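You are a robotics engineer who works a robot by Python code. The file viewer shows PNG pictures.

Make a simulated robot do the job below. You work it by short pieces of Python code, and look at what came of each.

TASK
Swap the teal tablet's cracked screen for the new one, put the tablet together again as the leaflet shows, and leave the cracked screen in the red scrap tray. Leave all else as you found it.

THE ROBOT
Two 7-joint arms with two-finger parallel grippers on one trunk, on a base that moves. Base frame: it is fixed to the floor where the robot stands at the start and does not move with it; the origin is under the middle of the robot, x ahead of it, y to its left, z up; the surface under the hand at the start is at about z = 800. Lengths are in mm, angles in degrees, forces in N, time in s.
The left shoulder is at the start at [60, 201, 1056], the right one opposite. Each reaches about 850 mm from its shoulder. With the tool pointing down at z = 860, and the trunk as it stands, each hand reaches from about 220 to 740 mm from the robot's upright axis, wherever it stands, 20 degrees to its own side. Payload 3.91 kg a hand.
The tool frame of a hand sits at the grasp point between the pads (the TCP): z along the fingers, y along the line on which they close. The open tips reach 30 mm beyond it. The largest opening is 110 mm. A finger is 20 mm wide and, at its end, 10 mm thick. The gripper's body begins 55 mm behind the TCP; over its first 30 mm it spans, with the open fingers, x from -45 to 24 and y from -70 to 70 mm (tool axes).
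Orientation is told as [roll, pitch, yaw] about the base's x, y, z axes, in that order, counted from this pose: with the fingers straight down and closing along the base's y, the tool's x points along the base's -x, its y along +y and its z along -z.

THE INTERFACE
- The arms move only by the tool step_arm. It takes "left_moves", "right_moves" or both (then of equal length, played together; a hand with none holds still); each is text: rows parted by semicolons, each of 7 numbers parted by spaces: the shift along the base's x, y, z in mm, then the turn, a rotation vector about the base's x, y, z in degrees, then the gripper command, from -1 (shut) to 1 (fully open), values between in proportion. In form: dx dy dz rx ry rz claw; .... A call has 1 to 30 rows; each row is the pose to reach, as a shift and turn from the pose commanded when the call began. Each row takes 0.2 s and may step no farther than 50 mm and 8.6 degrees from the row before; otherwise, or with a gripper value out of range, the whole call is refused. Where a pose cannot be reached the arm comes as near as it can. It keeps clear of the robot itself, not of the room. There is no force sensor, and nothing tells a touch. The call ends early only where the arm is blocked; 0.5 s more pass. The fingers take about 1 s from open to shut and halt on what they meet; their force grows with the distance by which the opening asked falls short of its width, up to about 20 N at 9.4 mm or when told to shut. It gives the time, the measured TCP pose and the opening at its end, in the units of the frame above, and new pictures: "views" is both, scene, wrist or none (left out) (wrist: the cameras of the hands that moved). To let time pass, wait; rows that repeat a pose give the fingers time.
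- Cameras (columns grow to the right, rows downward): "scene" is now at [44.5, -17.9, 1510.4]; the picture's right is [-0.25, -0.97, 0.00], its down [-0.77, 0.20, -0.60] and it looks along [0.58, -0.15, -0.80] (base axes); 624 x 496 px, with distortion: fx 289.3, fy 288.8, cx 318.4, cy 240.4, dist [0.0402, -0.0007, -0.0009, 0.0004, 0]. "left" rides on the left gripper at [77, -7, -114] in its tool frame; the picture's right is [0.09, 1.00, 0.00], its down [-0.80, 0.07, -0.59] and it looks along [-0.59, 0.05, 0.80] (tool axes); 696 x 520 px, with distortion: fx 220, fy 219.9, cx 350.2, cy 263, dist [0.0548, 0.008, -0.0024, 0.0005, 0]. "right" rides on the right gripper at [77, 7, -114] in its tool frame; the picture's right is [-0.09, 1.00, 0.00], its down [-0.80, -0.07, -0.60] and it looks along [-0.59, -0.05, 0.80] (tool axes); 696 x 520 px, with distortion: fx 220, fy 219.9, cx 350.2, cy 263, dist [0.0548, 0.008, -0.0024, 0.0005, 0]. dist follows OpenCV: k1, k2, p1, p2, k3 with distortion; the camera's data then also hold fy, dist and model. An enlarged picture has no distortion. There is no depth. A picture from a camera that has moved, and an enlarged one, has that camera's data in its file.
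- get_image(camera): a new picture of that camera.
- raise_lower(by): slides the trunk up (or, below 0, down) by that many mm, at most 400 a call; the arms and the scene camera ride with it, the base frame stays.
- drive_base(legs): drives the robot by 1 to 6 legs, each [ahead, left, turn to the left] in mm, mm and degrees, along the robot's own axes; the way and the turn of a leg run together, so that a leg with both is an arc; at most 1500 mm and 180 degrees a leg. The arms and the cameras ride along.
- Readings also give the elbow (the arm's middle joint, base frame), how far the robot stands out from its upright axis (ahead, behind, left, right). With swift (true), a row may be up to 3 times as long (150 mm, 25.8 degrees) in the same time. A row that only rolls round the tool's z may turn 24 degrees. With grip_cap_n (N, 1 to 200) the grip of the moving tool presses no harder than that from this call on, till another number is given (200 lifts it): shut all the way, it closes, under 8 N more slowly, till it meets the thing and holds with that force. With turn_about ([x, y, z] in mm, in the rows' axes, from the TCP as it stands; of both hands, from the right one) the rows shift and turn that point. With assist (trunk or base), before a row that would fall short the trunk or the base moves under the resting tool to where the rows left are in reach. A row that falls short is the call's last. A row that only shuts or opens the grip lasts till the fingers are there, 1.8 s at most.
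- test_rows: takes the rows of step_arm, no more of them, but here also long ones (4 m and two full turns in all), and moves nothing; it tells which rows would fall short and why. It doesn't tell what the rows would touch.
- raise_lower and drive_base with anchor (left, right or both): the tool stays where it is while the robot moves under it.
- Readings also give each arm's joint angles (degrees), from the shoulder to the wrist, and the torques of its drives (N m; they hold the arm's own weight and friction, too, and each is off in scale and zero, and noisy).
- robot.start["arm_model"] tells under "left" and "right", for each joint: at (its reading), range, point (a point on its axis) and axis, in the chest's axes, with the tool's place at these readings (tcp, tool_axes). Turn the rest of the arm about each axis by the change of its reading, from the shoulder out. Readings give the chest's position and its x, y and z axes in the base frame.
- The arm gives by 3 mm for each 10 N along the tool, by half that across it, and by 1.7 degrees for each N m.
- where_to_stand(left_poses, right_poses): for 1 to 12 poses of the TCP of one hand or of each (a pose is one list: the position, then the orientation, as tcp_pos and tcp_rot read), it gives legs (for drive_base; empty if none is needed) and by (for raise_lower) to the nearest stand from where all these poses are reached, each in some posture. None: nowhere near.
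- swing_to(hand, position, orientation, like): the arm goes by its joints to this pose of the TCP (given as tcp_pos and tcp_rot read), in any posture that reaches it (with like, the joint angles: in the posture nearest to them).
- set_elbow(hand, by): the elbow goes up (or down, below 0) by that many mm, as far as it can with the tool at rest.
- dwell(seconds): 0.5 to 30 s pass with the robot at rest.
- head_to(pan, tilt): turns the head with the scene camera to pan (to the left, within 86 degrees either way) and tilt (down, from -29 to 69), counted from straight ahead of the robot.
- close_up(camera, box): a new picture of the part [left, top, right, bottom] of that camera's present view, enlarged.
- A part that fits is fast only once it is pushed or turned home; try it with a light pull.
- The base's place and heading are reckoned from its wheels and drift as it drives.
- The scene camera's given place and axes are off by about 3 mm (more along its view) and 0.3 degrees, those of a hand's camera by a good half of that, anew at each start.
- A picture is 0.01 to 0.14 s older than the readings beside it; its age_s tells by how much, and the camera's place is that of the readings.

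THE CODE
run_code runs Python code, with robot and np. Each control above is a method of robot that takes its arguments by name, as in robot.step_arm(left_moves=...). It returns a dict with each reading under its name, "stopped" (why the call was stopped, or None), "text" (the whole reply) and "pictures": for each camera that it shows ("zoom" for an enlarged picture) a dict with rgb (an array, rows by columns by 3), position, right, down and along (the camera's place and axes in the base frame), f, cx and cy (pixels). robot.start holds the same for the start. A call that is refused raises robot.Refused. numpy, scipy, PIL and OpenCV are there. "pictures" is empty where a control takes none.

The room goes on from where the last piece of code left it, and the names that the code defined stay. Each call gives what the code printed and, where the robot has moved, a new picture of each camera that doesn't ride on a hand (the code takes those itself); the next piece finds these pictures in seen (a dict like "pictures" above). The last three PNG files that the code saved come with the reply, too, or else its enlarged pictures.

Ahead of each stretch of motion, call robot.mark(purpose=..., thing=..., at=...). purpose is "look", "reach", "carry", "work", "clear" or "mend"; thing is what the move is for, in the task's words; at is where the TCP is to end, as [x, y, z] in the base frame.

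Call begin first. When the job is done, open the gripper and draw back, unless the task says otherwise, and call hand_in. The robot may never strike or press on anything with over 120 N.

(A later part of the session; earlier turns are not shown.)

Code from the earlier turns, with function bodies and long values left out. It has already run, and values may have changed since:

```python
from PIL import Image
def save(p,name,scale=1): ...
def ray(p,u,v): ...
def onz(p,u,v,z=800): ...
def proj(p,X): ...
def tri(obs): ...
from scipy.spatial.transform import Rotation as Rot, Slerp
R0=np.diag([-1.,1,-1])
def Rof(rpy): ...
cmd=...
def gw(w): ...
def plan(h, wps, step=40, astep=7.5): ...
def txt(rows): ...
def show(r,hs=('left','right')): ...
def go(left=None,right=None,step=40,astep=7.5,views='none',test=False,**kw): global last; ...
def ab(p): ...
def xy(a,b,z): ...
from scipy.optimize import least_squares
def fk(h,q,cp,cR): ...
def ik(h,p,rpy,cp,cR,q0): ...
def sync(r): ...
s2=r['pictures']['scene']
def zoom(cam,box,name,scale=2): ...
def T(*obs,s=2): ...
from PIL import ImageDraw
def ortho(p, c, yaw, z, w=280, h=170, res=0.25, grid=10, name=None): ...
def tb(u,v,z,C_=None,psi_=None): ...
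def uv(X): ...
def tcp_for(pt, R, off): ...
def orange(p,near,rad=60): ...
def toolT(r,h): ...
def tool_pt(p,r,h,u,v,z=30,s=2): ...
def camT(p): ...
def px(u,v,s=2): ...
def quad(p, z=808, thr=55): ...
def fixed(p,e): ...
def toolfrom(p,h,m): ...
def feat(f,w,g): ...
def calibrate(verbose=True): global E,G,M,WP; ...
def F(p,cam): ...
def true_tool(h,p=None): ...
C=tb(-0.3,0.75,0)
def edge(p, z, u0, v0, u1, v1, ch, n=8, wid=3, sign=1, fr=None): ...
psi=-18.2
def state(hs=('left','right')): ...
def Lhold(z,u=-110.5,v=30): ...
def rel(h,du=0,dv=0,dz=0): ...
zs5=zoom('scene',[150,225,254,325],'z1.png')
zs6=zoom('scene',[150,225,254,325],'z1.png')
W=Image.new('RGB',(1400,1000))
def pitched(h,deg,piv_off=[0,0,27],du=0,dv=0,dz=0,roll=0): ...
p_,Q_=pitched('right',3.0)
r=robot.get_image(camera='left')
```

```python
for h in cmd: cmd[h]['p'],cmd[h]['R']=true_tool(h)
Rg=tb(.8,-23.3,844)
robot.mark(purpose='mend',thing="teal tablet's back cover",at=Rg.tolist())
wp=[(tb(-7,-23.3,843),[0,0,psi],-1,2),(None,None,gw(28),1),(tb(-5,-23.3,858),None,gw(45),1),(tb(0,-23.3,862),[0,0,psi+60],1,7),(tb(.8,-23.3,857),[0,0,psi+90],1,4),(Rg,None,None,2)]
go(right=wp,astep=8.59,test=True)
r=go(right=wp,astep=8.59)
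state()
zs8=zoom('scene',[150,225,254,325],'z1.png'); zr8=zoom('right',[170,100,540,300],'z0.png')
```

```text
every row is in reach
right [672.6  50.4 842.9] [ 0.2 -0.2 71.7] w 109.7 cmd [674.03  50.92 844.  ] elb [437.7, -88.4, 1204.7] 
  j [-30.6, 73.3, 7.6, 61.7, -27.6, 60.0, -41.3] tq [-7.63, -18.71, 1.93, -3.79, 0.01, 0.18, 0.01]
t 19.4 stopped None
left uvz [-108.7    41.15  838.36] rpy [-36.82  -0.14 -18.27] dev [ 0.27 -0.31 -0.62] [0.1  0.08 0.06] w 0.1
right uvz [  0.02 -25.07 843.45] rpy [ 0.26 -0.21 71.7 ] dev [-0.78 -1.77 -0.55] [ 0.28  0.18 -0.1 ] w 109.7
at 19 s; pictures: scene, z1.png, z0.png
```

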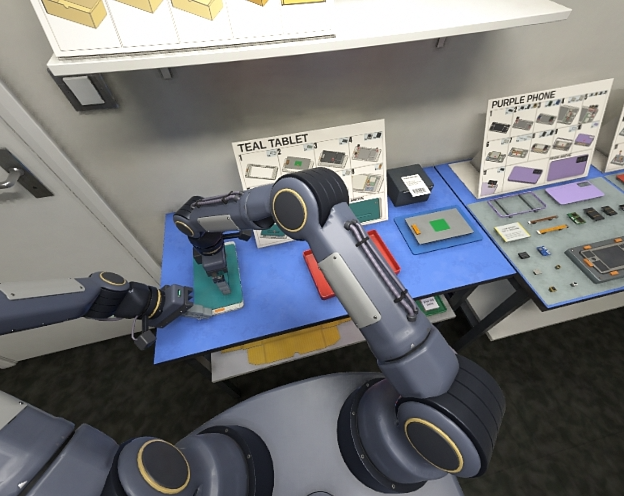

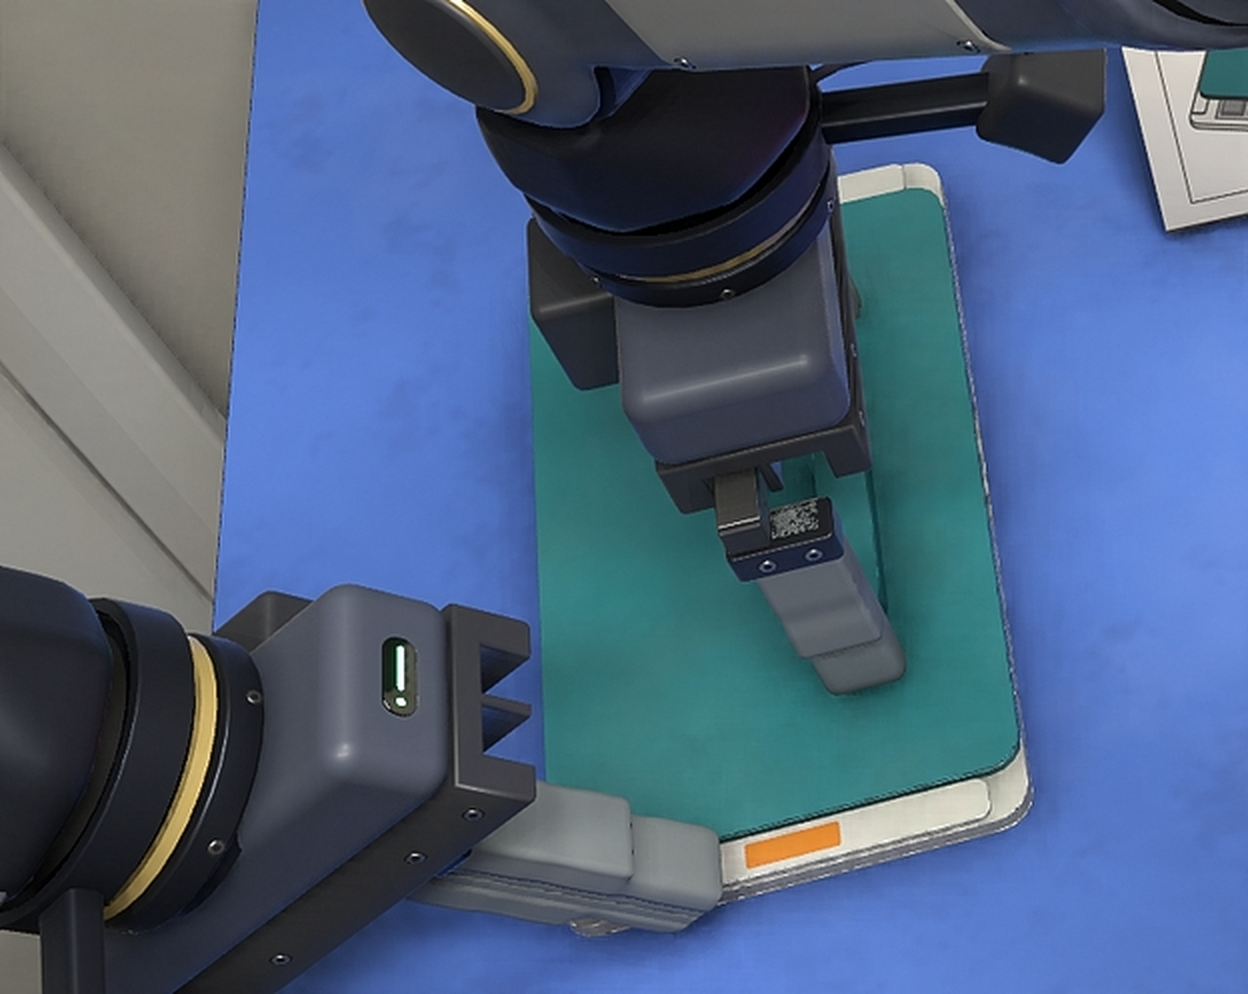

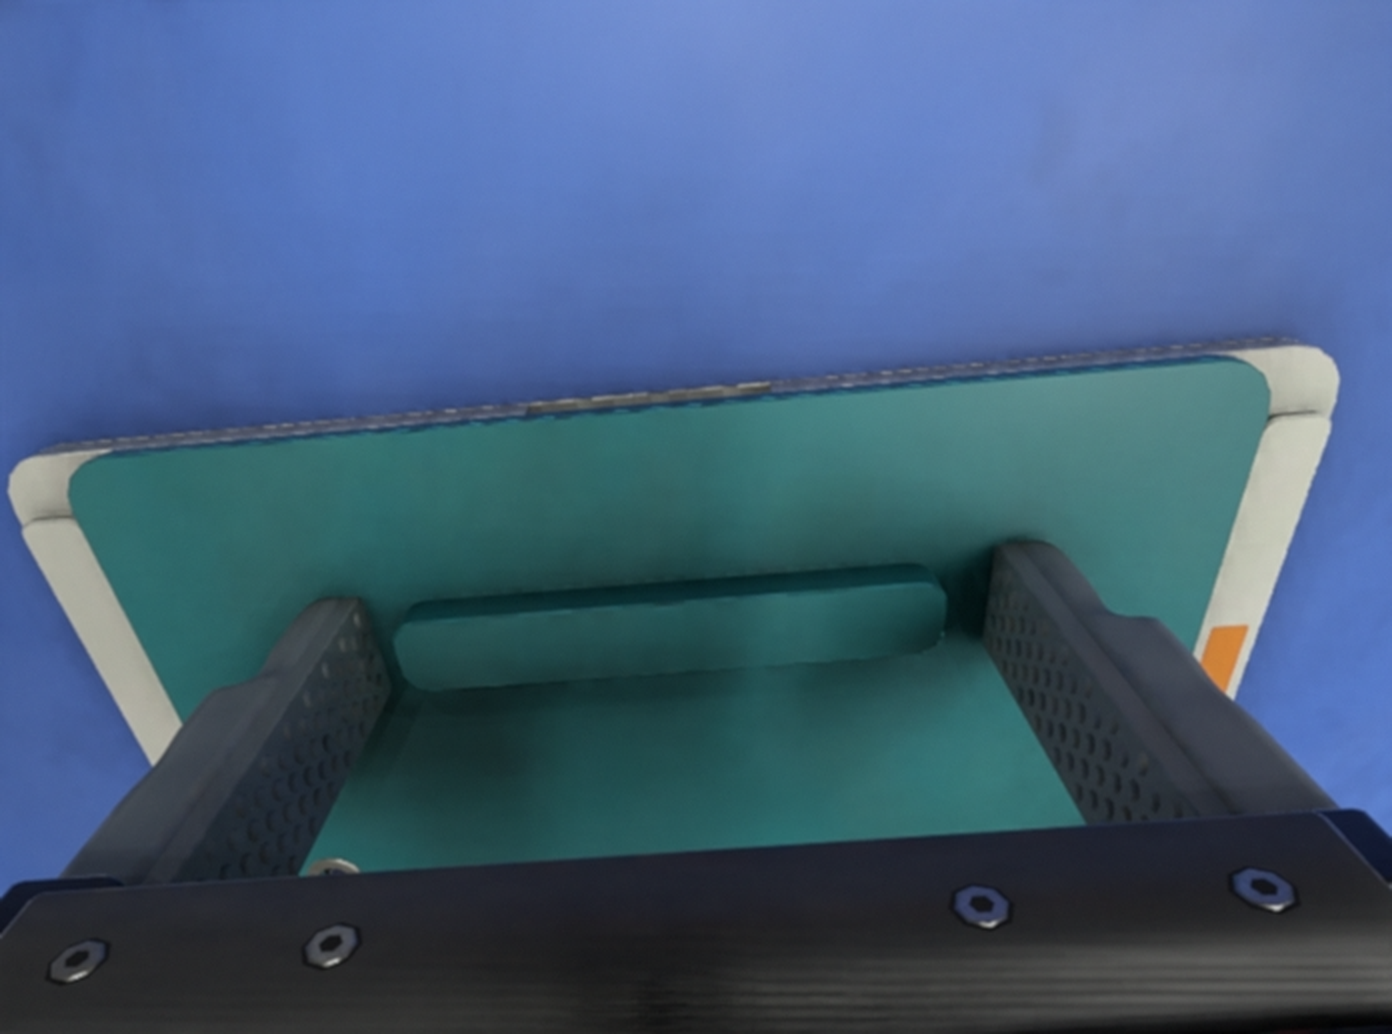

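```python
p=F(zr8,'right')
print('cover ends',edge(p,812.3,-92,-35,-104,-35,[1,0,0]),edge(p,812.3,92,-35,104,-35,[1,0,0]))
print('rib ends',edge(p,820.3,-42,-23,-52,-23,[0,-1,0],wid=1),edge(p,820.3,42,-23,52,-23,[0,-1,0],wid=1))
p=F(zs8,'scene')
print([edge(p,812.3,u,55,u,66,[0,-1,1]) for u in (-60,-20,20)])
ortho(F(zr8,'right'),C,psi,812.3,name='z0.png');
```

```text
cover ends [-96.9 -35. ] [100.3 -35. ]
rib ends [-46.65 -23.  ] [ 50.15 -23.  ]
[array([-60. ,  60.3]), array([-20. ,  60.1]), array([20.  , 59.85])]
at 19 s; pictures: z0.png
```

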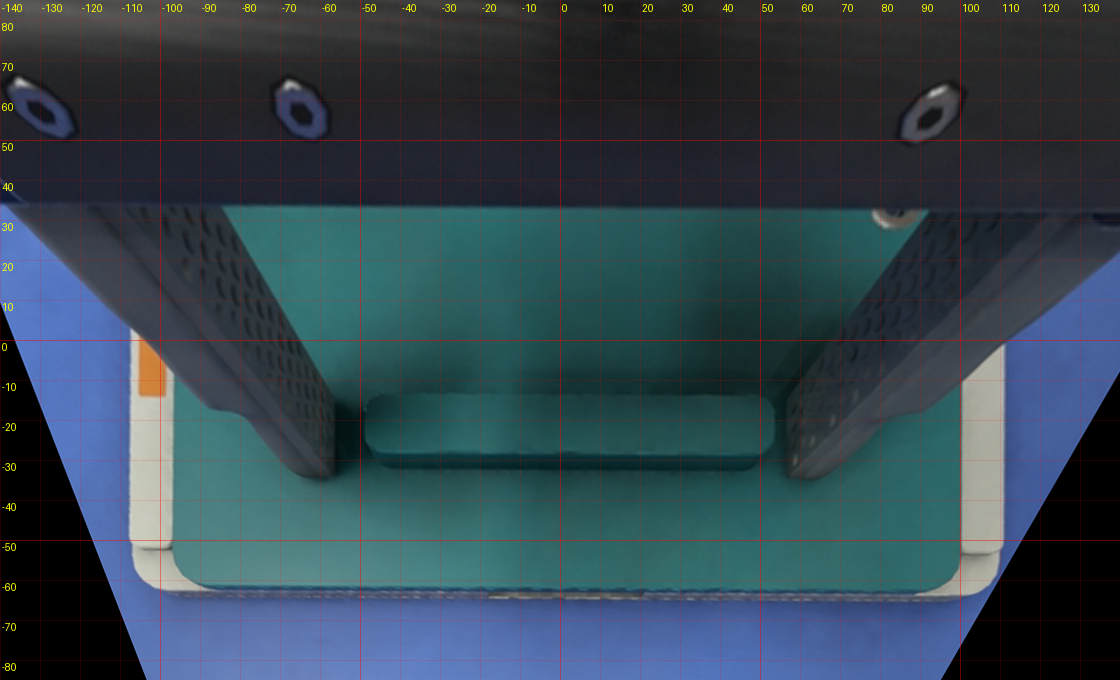

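```python
robot.mark(purpose='work',thing="teal tablet's back cover",at=rel('right',1.7,0,5.5).tolist())
r=go(left=[(rel('left',0,-.3,-3),None,-1,2),(rel('left',0,-.8,-7),None,None,3)],right=[(rel('right',1.7,0,-.5),None,gw(104),1),(None,None,-1,1),(None,None,None,2)])
state()
cover_grip=true_tool('right'); cover_cmd=dict(cmd['right']); zr9=zoom('right',[170,100,540,300],'z0.png')
if r['stopped'] is None and 93<r['right_width']<99:
    p_,Q_=pitched('right',1.5,dz=6)
    r=go(right=[(p_,Q_,None,5)]); state()
    zs10=zoom('scene',[150,225,254,325],'z1.png'); zr10=zoom('right',[170,100,540,300],'z2.png')
```

```text
left [590.4 146.4 837.3] [-36.9  -0.3 -18.4] w 0.1 cmd [589.74 145.96 831.98] elb [514.9, 399.9, 1257.8] 
  j [33.6, 39.9, 16.3, 113.7, 10.9, 32.6, -28.6] tq [-2.71, -7.41, 1.85, -1.61, -0.34, -1.06, 0.19]
right [673.8  49.2 842.3] [-0.2 -0.4 71.8] w 95.4 cmd [675.65  50.39 843.5 ] elb [437.2, -89.1, 1204.0] 
  j [-30.4, 73.3, 7.6, 61.7, -27.7, 59.6, -41.5] tq [-8.02, -17.5, 2.19, -3.46, 0.38, 0.35, -0.09]
t 20.9 stopped None
left uvz [-109.68   40.36  836.82] rpy [-36.98  -0.34 -18.36] dev [-0.72 -0.3   4.83] [-0.12 -0.06 -0.03] w 0.1
right uvz [  2.66 -27.56 843.16] rpy [-0.09 -0.49 71.7 ] dev [ 0.16 -4.26 -0.34] [ 0.44 -0.24 -0.1 ] w 95.4
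right [676.1  49.6 847.1] [ 1.3 -0.2 71.7] w 95.4 cmd [676.32  50.17 849.49] elb [441.3, -90.2, 1203.5] 
  j [-30.2, 73.6, 8.2, 59.8, -27.0, 62.3, -42.5] tq [-7.68, -17.86, 2.22, -4.61, 0.06, 0.28, -0.06]
t 22.1 stopped None
left uvz [-109.66   40.19  836.76] rpy [-37.01  -0.35 -18.38] dev [-0.7  -0.46  4.77] [-0.15 -0.06 -0.04] w 0.1
right uvz [  2.1  -25.21 847.71] rpy [ 1.38 -0.16 71.74] dev [-1.11 -1.91 -1.78] [ 0.12 -0.17 -0.06] w 95.4
at 22 s; pictures: scene, z0.png, z1.png, z2.png
```

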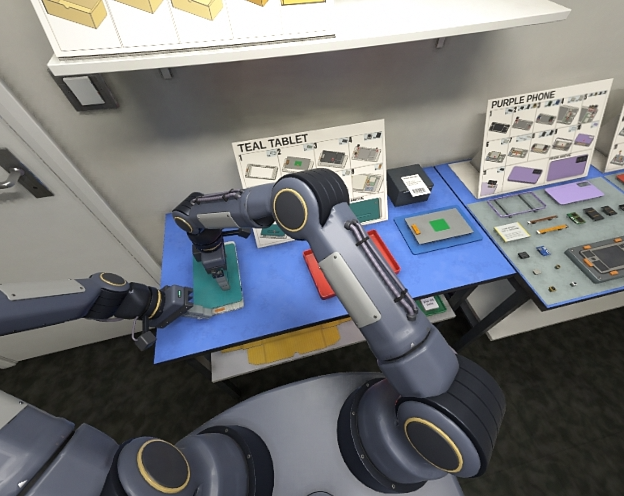

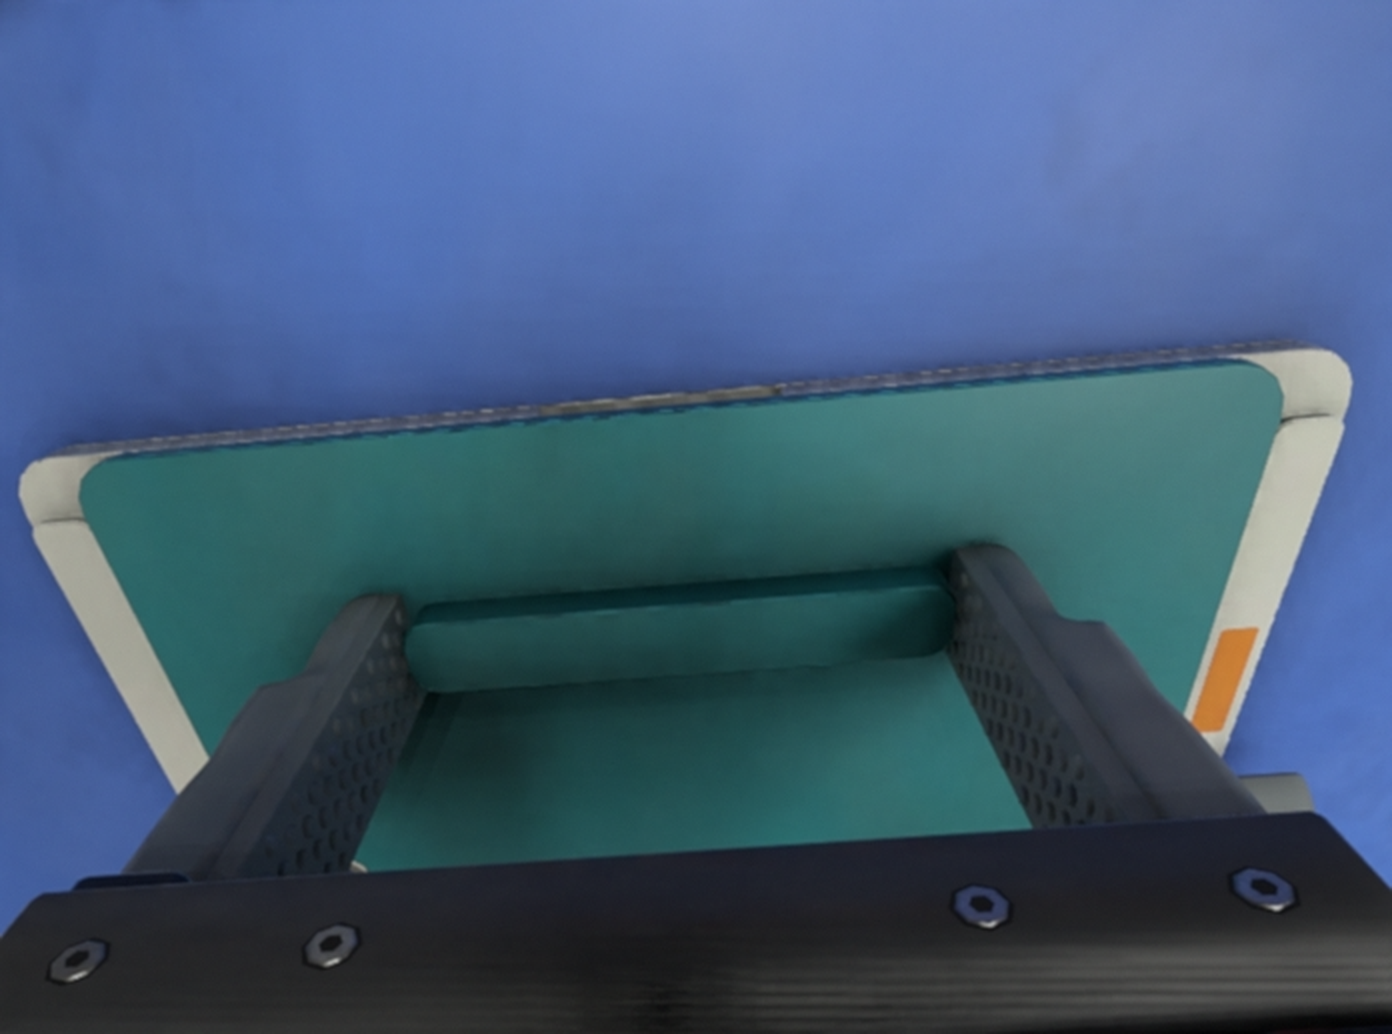

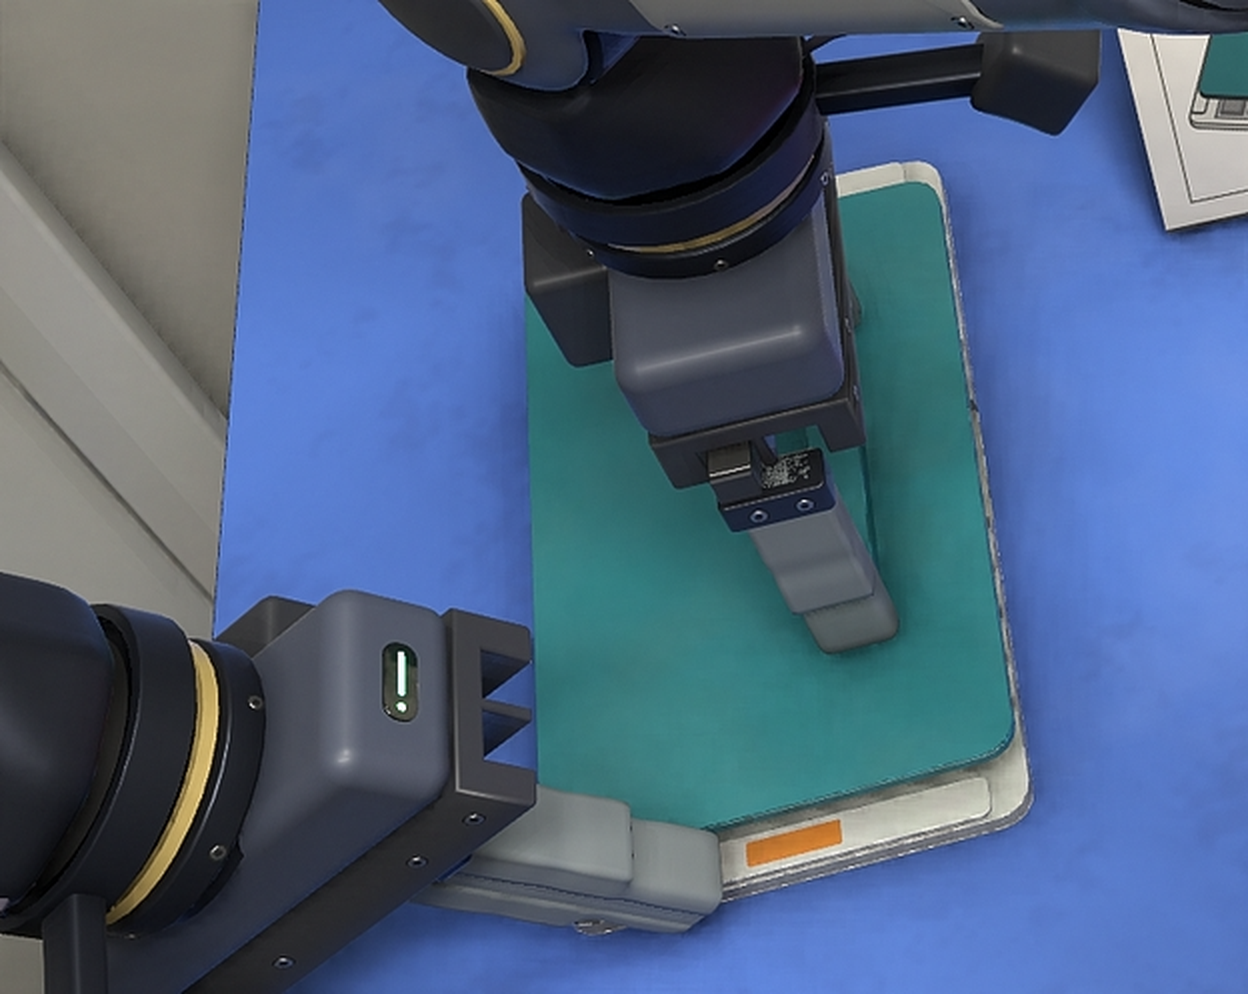

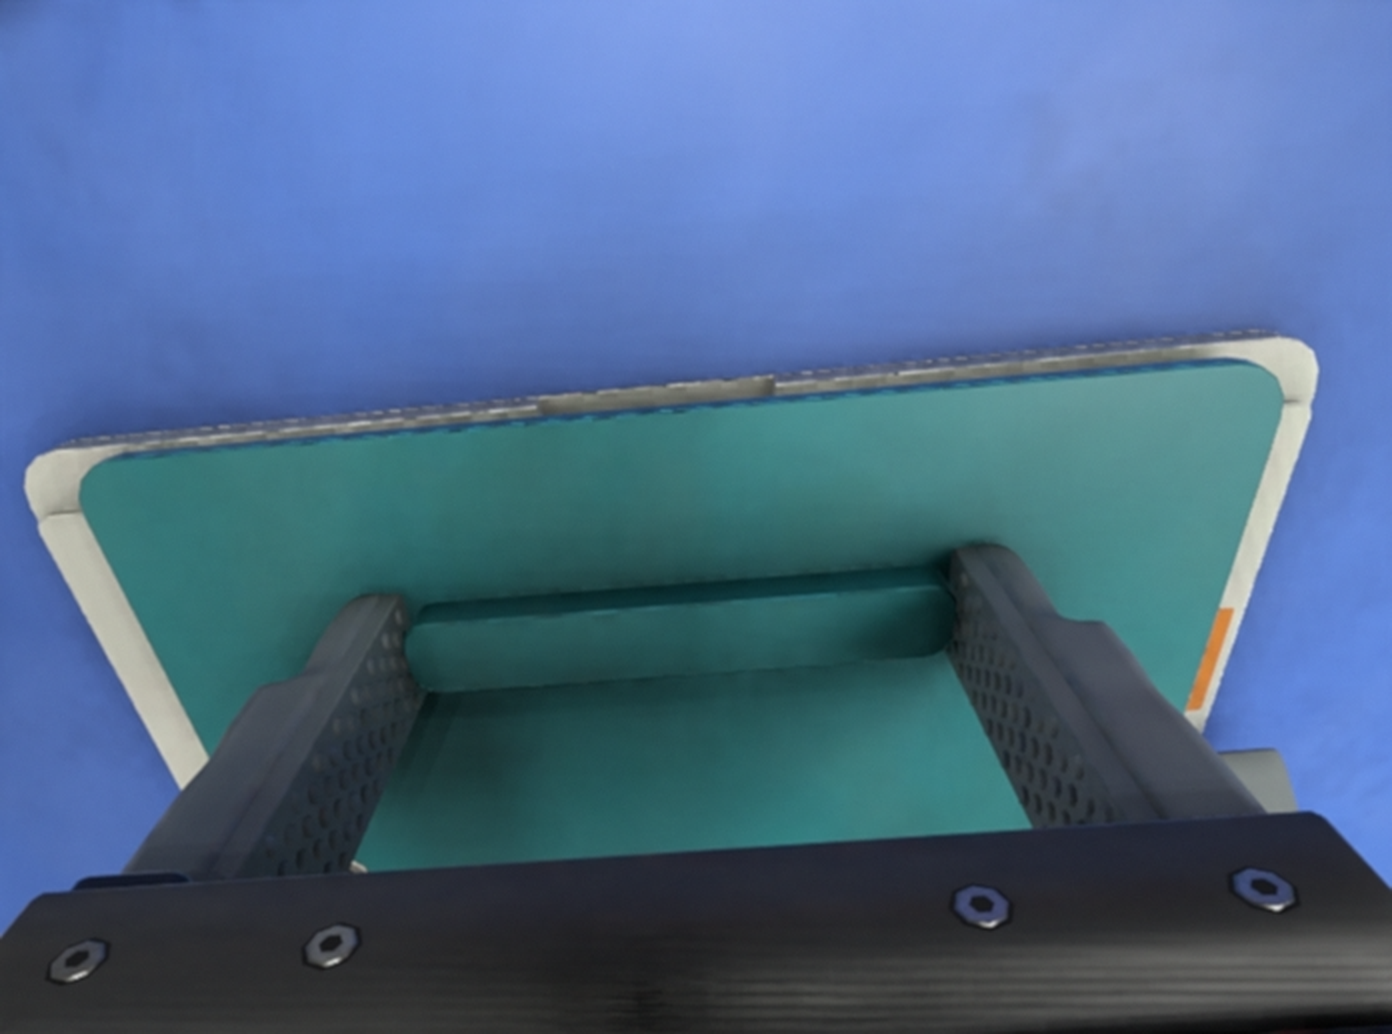

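```python
ortho(F(s2,'scene'),xy(650,0,0),-19.4-90,800,w=1100,h=560,res=0.8,grid=50,name='z0.png');
```

```text
at 22 s; pictures: z0.png
```

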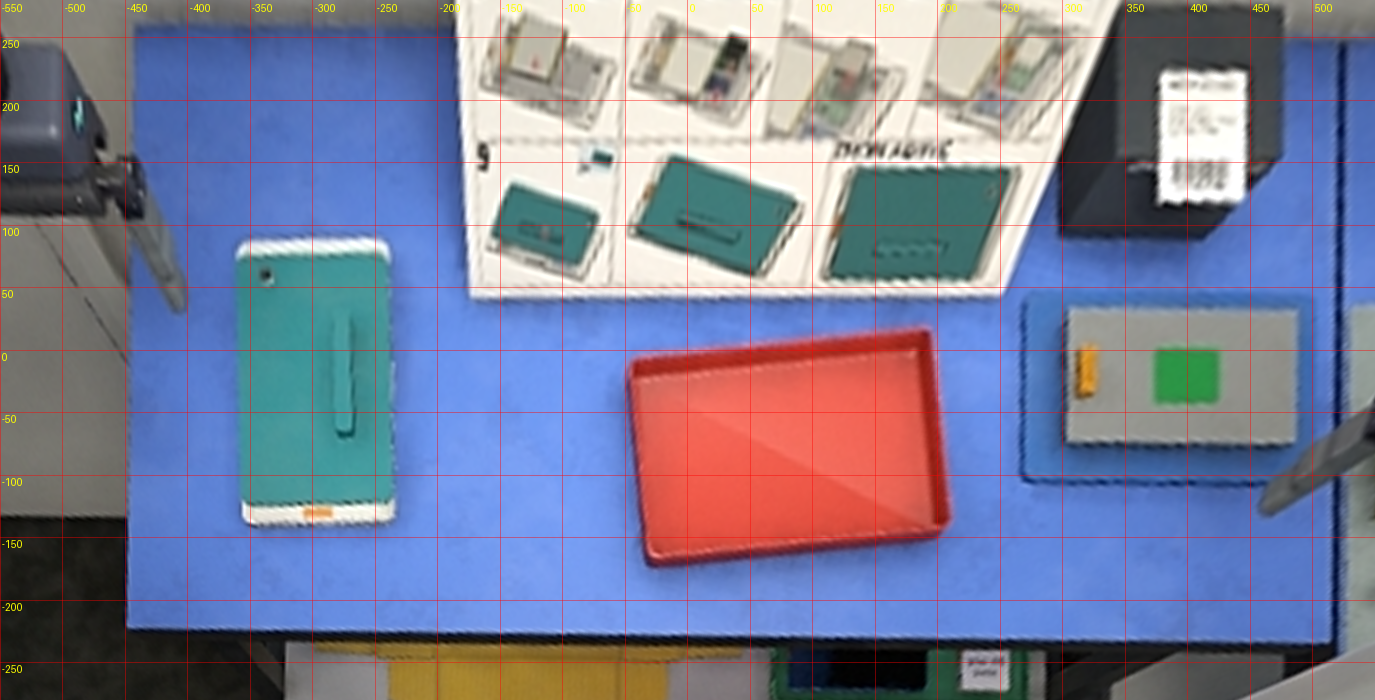

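```python
def smooth(h,wps,n,g=None):
    # a flowing path through the waypoints (pos, yaw), n rows, easing in and out
    from scipy.interpolate import PchipInterpolator
    P=np.array([cmd[h]['p']]+[w[0] for w in wps]); e0=cmd[h]['R'].as_euler('xyz',degrees=True)
    Eu=np.array([e0]+[w[1] for w in wps],float); G=np.array([cmd[h]['g']]+[w[2] if len(w)>2 else cmd[h]['g'] for w in wps])
    d=np.maximum(np.linalg.norm(np.diff(P,axis=0),axis=1)/48,np.linalg.norm(np.diff(Eu,axis=0),axis=1)/8.2)
    d=np.maximum(d,[w[3] if len(w)>3 else 0 for w in wps]); s=np.r_[0,np.cumsum(d)]
    f=PchipInterpolator(s,np.c_[P,Eu,G]); n=n or int(np.ceil(s[-1]))
    while True:
        Y=f(np.linspace(0,s[-1],n+1)); Rr=Rof(Y[:,3:6])
        if np.linalg.norm(np.diff(Y[:,:3],axis=0),axis=1).max()<49.5 and np.degrees((Rr[1:]*Rr[:-1].inv()).magnitude()).max()<8.5: break
        n+=1
    return [(y[:3],Rof(y[3:6]),float(np.clip(y[6],-1,1))) for y in Y[1:]]
def flow(left=None,right=None,**kw):
    return go(left=smooth('left',left,None) if left else None,right=smooth('right',right,None) if right else None,step=50,astep=8.6,**kw)
cover_park=xy(452,-330,842)
wp=[(rel('right',3,0,18),[0,0,psi+90],-1,1.5),(xy(570,190,895),[0,0,psi+90],-1),(xy(470,-200,900),[0,0,0],-1),(xy(452,-330,865),[0,0,-19.4],-1),(cover_park,[0,0,-19.4],-1,2)]
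flow(right=wp,test=True)
robot.mark(purpose='carry',thing="teal tablet's back cover",at=cover_park.tolist())
r=flow(right=wp,left=[(rel('left',0,0,0),cmd['left']['R'].as_euler('xyz',degrees=True),-1,2),(rel('left',0,.8,4),cmd['left']['R'].as_euler('xyz',degrees=True),-1,2)])
state()
zi=zoom('scene',[165,238,273,324],'z0.png'); zli=zoom('left',[220,170,460,300],'z1.png'); zr11=zoom('right',[170,100,540,300],'z2.png')
```

```text
every row is in reach
left [588.  145.3 838.1] [-36.9   0.  -18.4] w 0.1 cmd [589.99 146.72 835.98] elb [516.6, 399.5, 1261.0] 
  j [33.3, 39.8, 16.1, 113.7, 10.8, 33.0, -28.2] tq [-3.51, -10.19, 3.61, -2.65, 0.11, -0.96, 0.13]
right [ 315.  -463.3  840. ] [  0.1  -0.5 -19.3] w 0.2 cmd [ 316.72 -461.4   842.  ] elb [218.8, -321.6, 1305.2] 
  j [27.2, 29.8, -19.3, 104.5, -8.7, 33.1, -37.3] tq [-5.13, -12.73, 0.13, -2.81, -0.06, 0.19, -0.03]
t 27.6 stopped None
left uvz [-110.81   39.56  837.62] rpy [-36.87  -0.07 -18.39] dev [-1.85 -1.89  1.64] [ 0.08  0.16 -0.05] w 0.1
right uvz [-181.07 -622.97  841.3 ] rpy [ -0.06  -0.53 -19.27] dev [-2.45 -1.37 -0.7 ] [-0.23 -0.48  0.13] w 0.2
at 28 s; pictures: scene, z0.png, z1.png, z2.png
```

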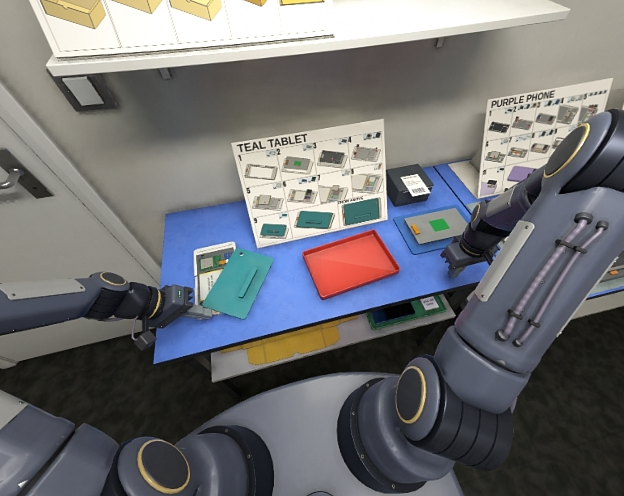

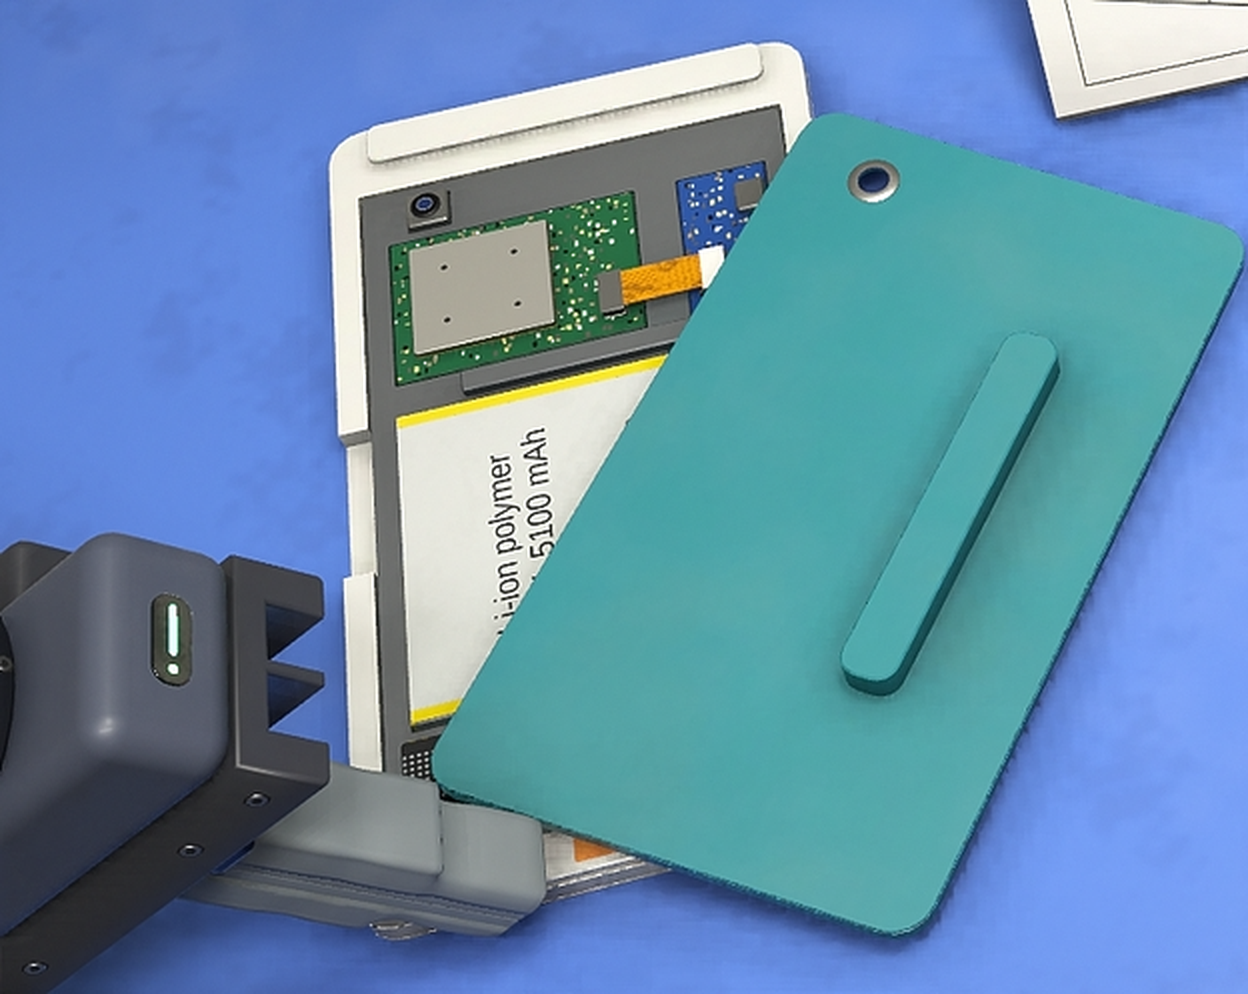

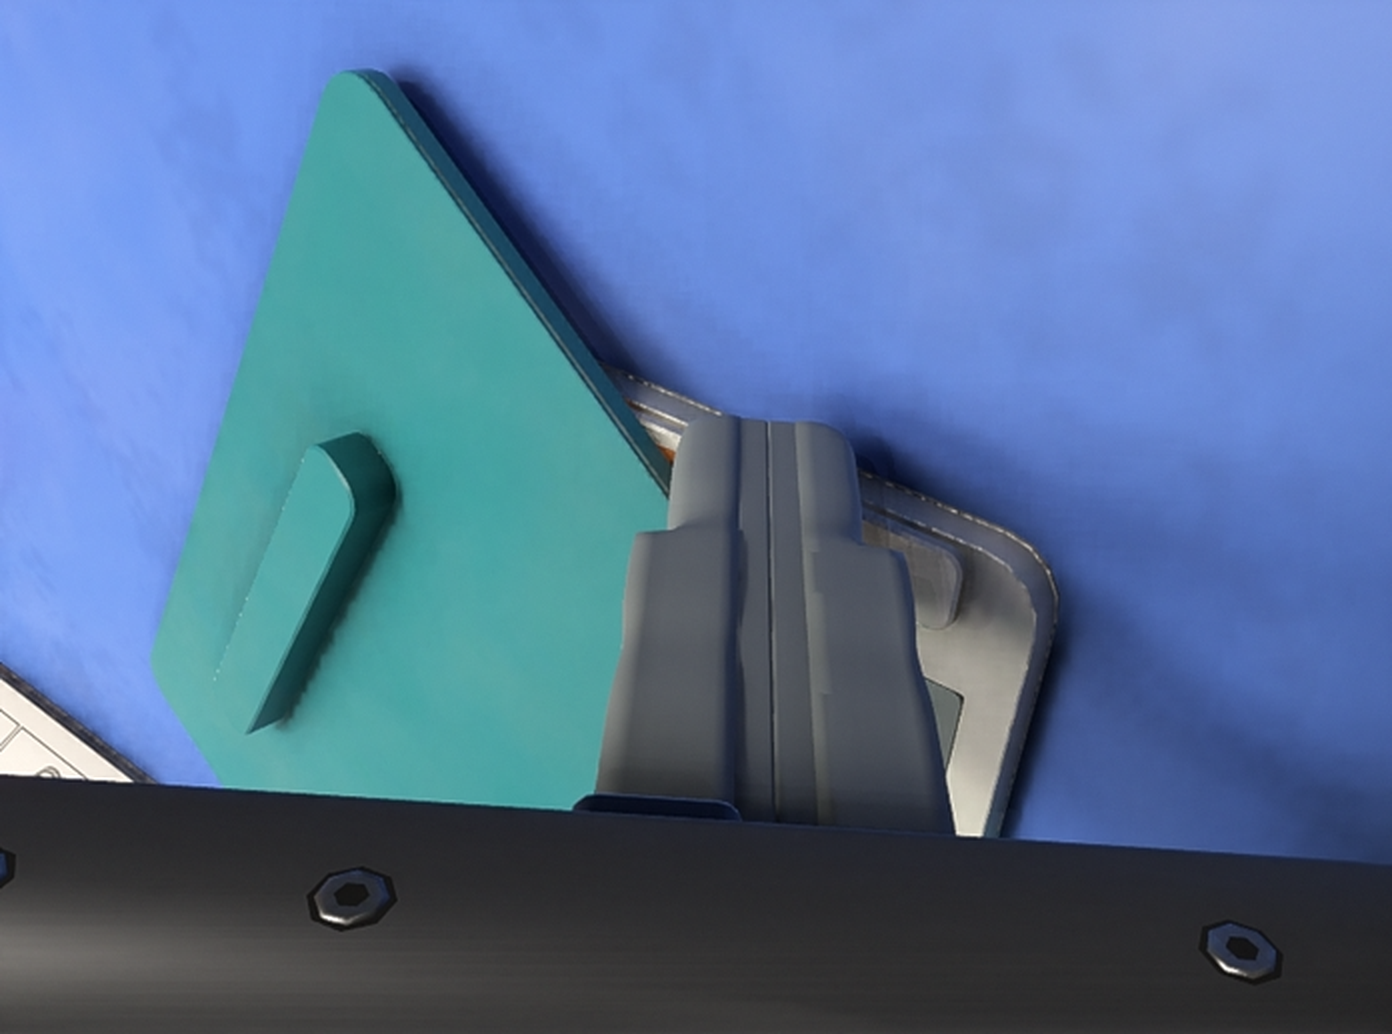

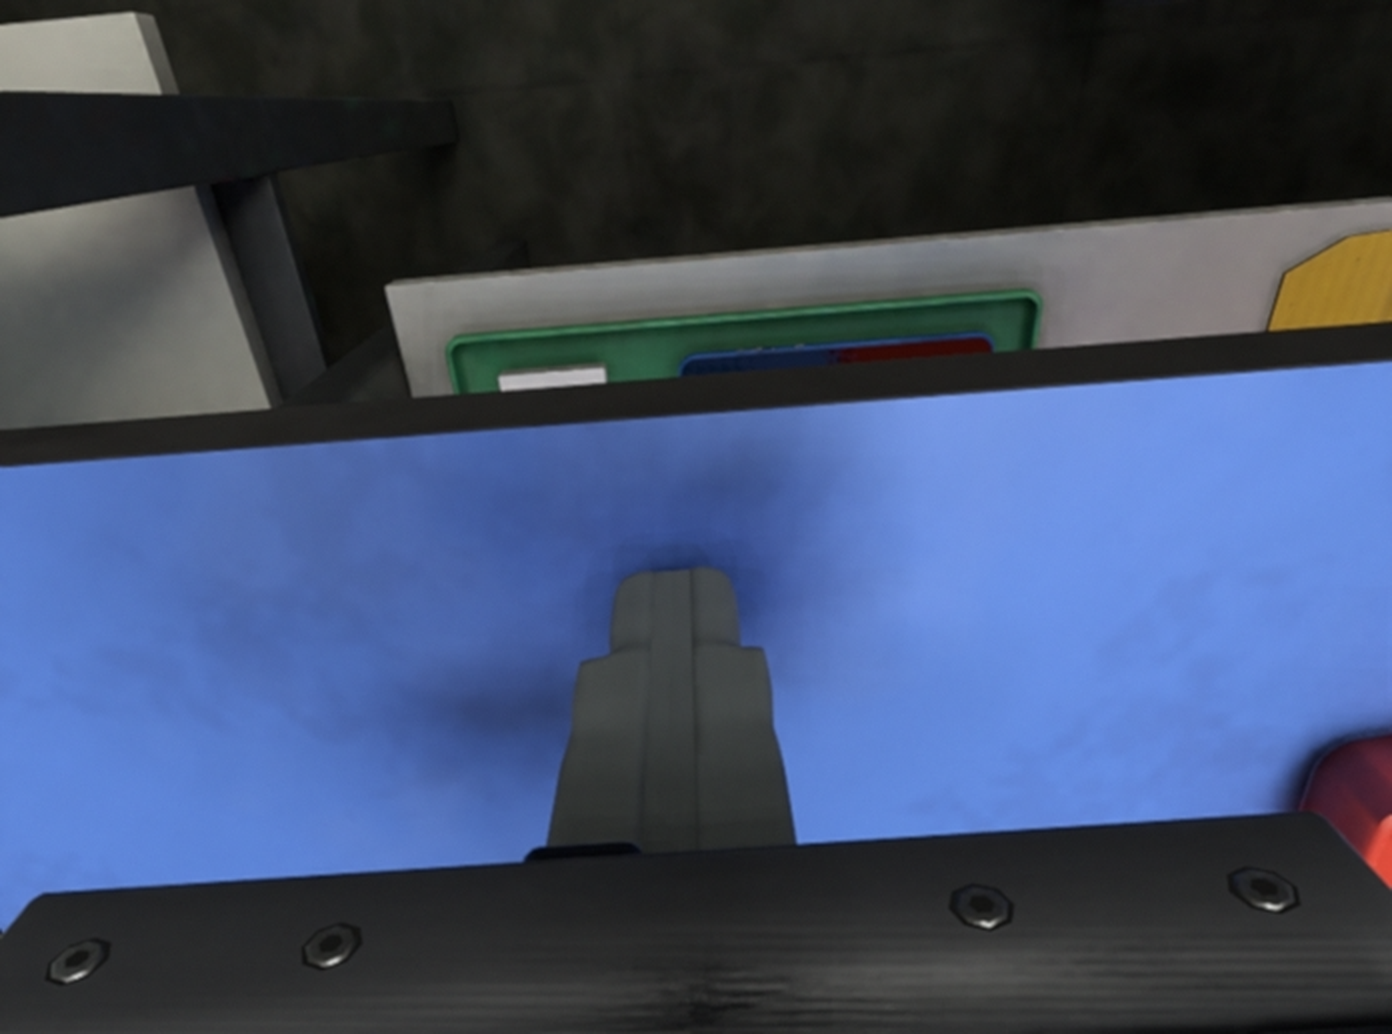

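```python
from scipy.ndimage import gaussian_filter1d, map_coordinates
def poseR(x): return Rof(x[3:6]).as_matrix()
def fit_edges(views,x0,free=(0,1,2,3,4,5),search=(8,4,2),prior=None,verbose=True,name=None):
    # views: list of (picture, [(P0,P1,channel weights,sign)]); the edge's sign is that of the step toward the left of P0->P1 seen from above
    x=np.array(x0,float); free=list(free)
    for sr in search:
        ob=[]
        for p,segs in views:
            for P0,P1,ch,sg in segs:
                im=p['rgb'].astype(np.float32)@np.array(ch,np.float32); P0=np.array(P0,float);P1=np.array(P1,float)
                d=(P1-P0)/np.linalg.norm(P1-P0); nrm=np.cross([0,0,1],d); n=max(2,int(np.linalg.norm(P1-P0)/4))
                for t in np.linspace(0,1,n):
                    Pm=P0+(P1-P0)*t; W=lambda Q:x[:3]+poseR(x)@Q
                    q,qd,qn=proj(p,[W(Pm),W(Pm+d),W(Pm+nrm)]); td=(qd-q)/np.linalg.norm(qd-q); nn=np.array([-td[1],td[0]]); k=(qn-q)@nn
                    if k<0: nn=-nn;k=-k
                    ts=np.arange(-sr*k*.5-2,sr*k*.5+2,.1); S=q+ts[:,None]*nn
                    if S.min()<3 or S[:,0].max()>im.shape[1]-4 or S[:,1].max()>im.shape[0]-4: continue
                    pr_=np.mean([map_coordinates(im,[(S+o*td)[:,1],(S+o*td)[:,0]],order=1) for o in (-2,-1,0,1,2)],0)
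                    g=gaussian_filter1d(pr_,6,order=1,mode='nearest'); g=np.abs(g) if sg==0 else g*sg; i=np.argmax(g)
                    if g[i]>0.25 and 5<i<len(g)-6: ob.append((p,Pm,S[i],nn,k))
        def f(y):
            z=x.copy(); z[free]=y; R=poseR(z)
            r=[((proj(p,[z[:3]+R@Pm])[0]-s)@nn)/k/0.15 for p,Pm,s,nn,k in ob]
            if prior is not None: r+=list((z-np.array(x0))/np.array(prior))
            return np.array(r)
        s=least_squares(f,x[free],loss='cauchy'); x[free]=s.x
    if verbose: print('fit',x,'uv',uv(x[:3]),'n',len(ob),'med mm',np.median(np.abs(s.fun[:len(ob)]))*.15)
    if name:
        ims=[]
        for p,segs in views:
            I=Image.fromarray(p['rgb']).resize((p['rgb'].shape[1]*2,p['rgb'].shape[0]*2),Image.LANCZOS); D=ImageDraw.Draw(I)
            for P0,P1,_,_ in segs:
                q=(proj(p,[x[:3]+poseR(x)@np.array(P0,float),x[:3]+poseR(x)@np.array(P1,float)])+.5)*2-.5; D.line(q.ravel().tolist(),fill=(255,0,255))
            for pp_,Pm,s_,nn,k in ob:
                if pp_ is p: a=(s_+.5)*2-.5; D.ellipse([a[0]-1.5,a[1]-1.5,a[0]+1.5,a[1]+1.5],fill=(255,0,0))
            ims.append(I)
        for i,I in enumerate(ims): I.save(f'{name}{i}.png')
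    return x
ziF=F(zi,'scene'); zliF=F(zli,'left')
pts=[((81.3,35.9,0),ziF,873,181),((-48.4,-24,8),ziF,866,680),((48.4,-24,8),ziF,1036,333),((-95.6,-57.2,0),ziF,912,932),((95.6,-57.2,0),ziF,1240,240),((95.6,57.2,0),ziF,822,114),((-95.6,57.2,0),ziF,434,775),((-95.6,-57.2,0),zliF,345,72),((95.6,-57.2,0),zliF,152,668)]
s=least_squares(lambda x:np.concatenate([proj(p,[x[:3]+poseR(x)@np.array(P)])[0]-px(u,v) for P,p,u,v in pts]),[640,0,812,5,0,-50]); xc=s.x; print(xc,ab(xc[:3]),np.round(s.fun,1))
CH=[-1,1,0]
cov_segs=lambda: [((-85,60.1,0),(85,60.1,0),[1,-1,0],1),((85,-60.1,0),(-85,-60.1,0),[0,-1,1],1),((98.5,48,0),(98.5,-48,0),[0,-1,1],1),((-98.5,-48,0),(-98.5,20,0),[0,-1,0],1)]
xc=fit_edges([(ziF,cov_segs()),(zliF,[cov_segs()[1],cov_segs()[3]])],xc,search=(4,2),name='z')
```

```text
[629.23  24.43 812.16   5.01   1.34 -51.21] [585.38 232.05 812.16] [ 0.8 -0.1 -1.5  1.2  1.7  2.   0.3 -0.3  0.8  0.5  0.1 -0.1 -0.1 -0.6
 -0.2 -0.3  0.2  3.7]
fit [629.09  24.54 812.19   5.01   1.44 -51.33] uv [-33.65 -62.4  812.19] n 183 med mm 0.06215811073634764
at 28 s; pictures: z0.png, z1.png
```

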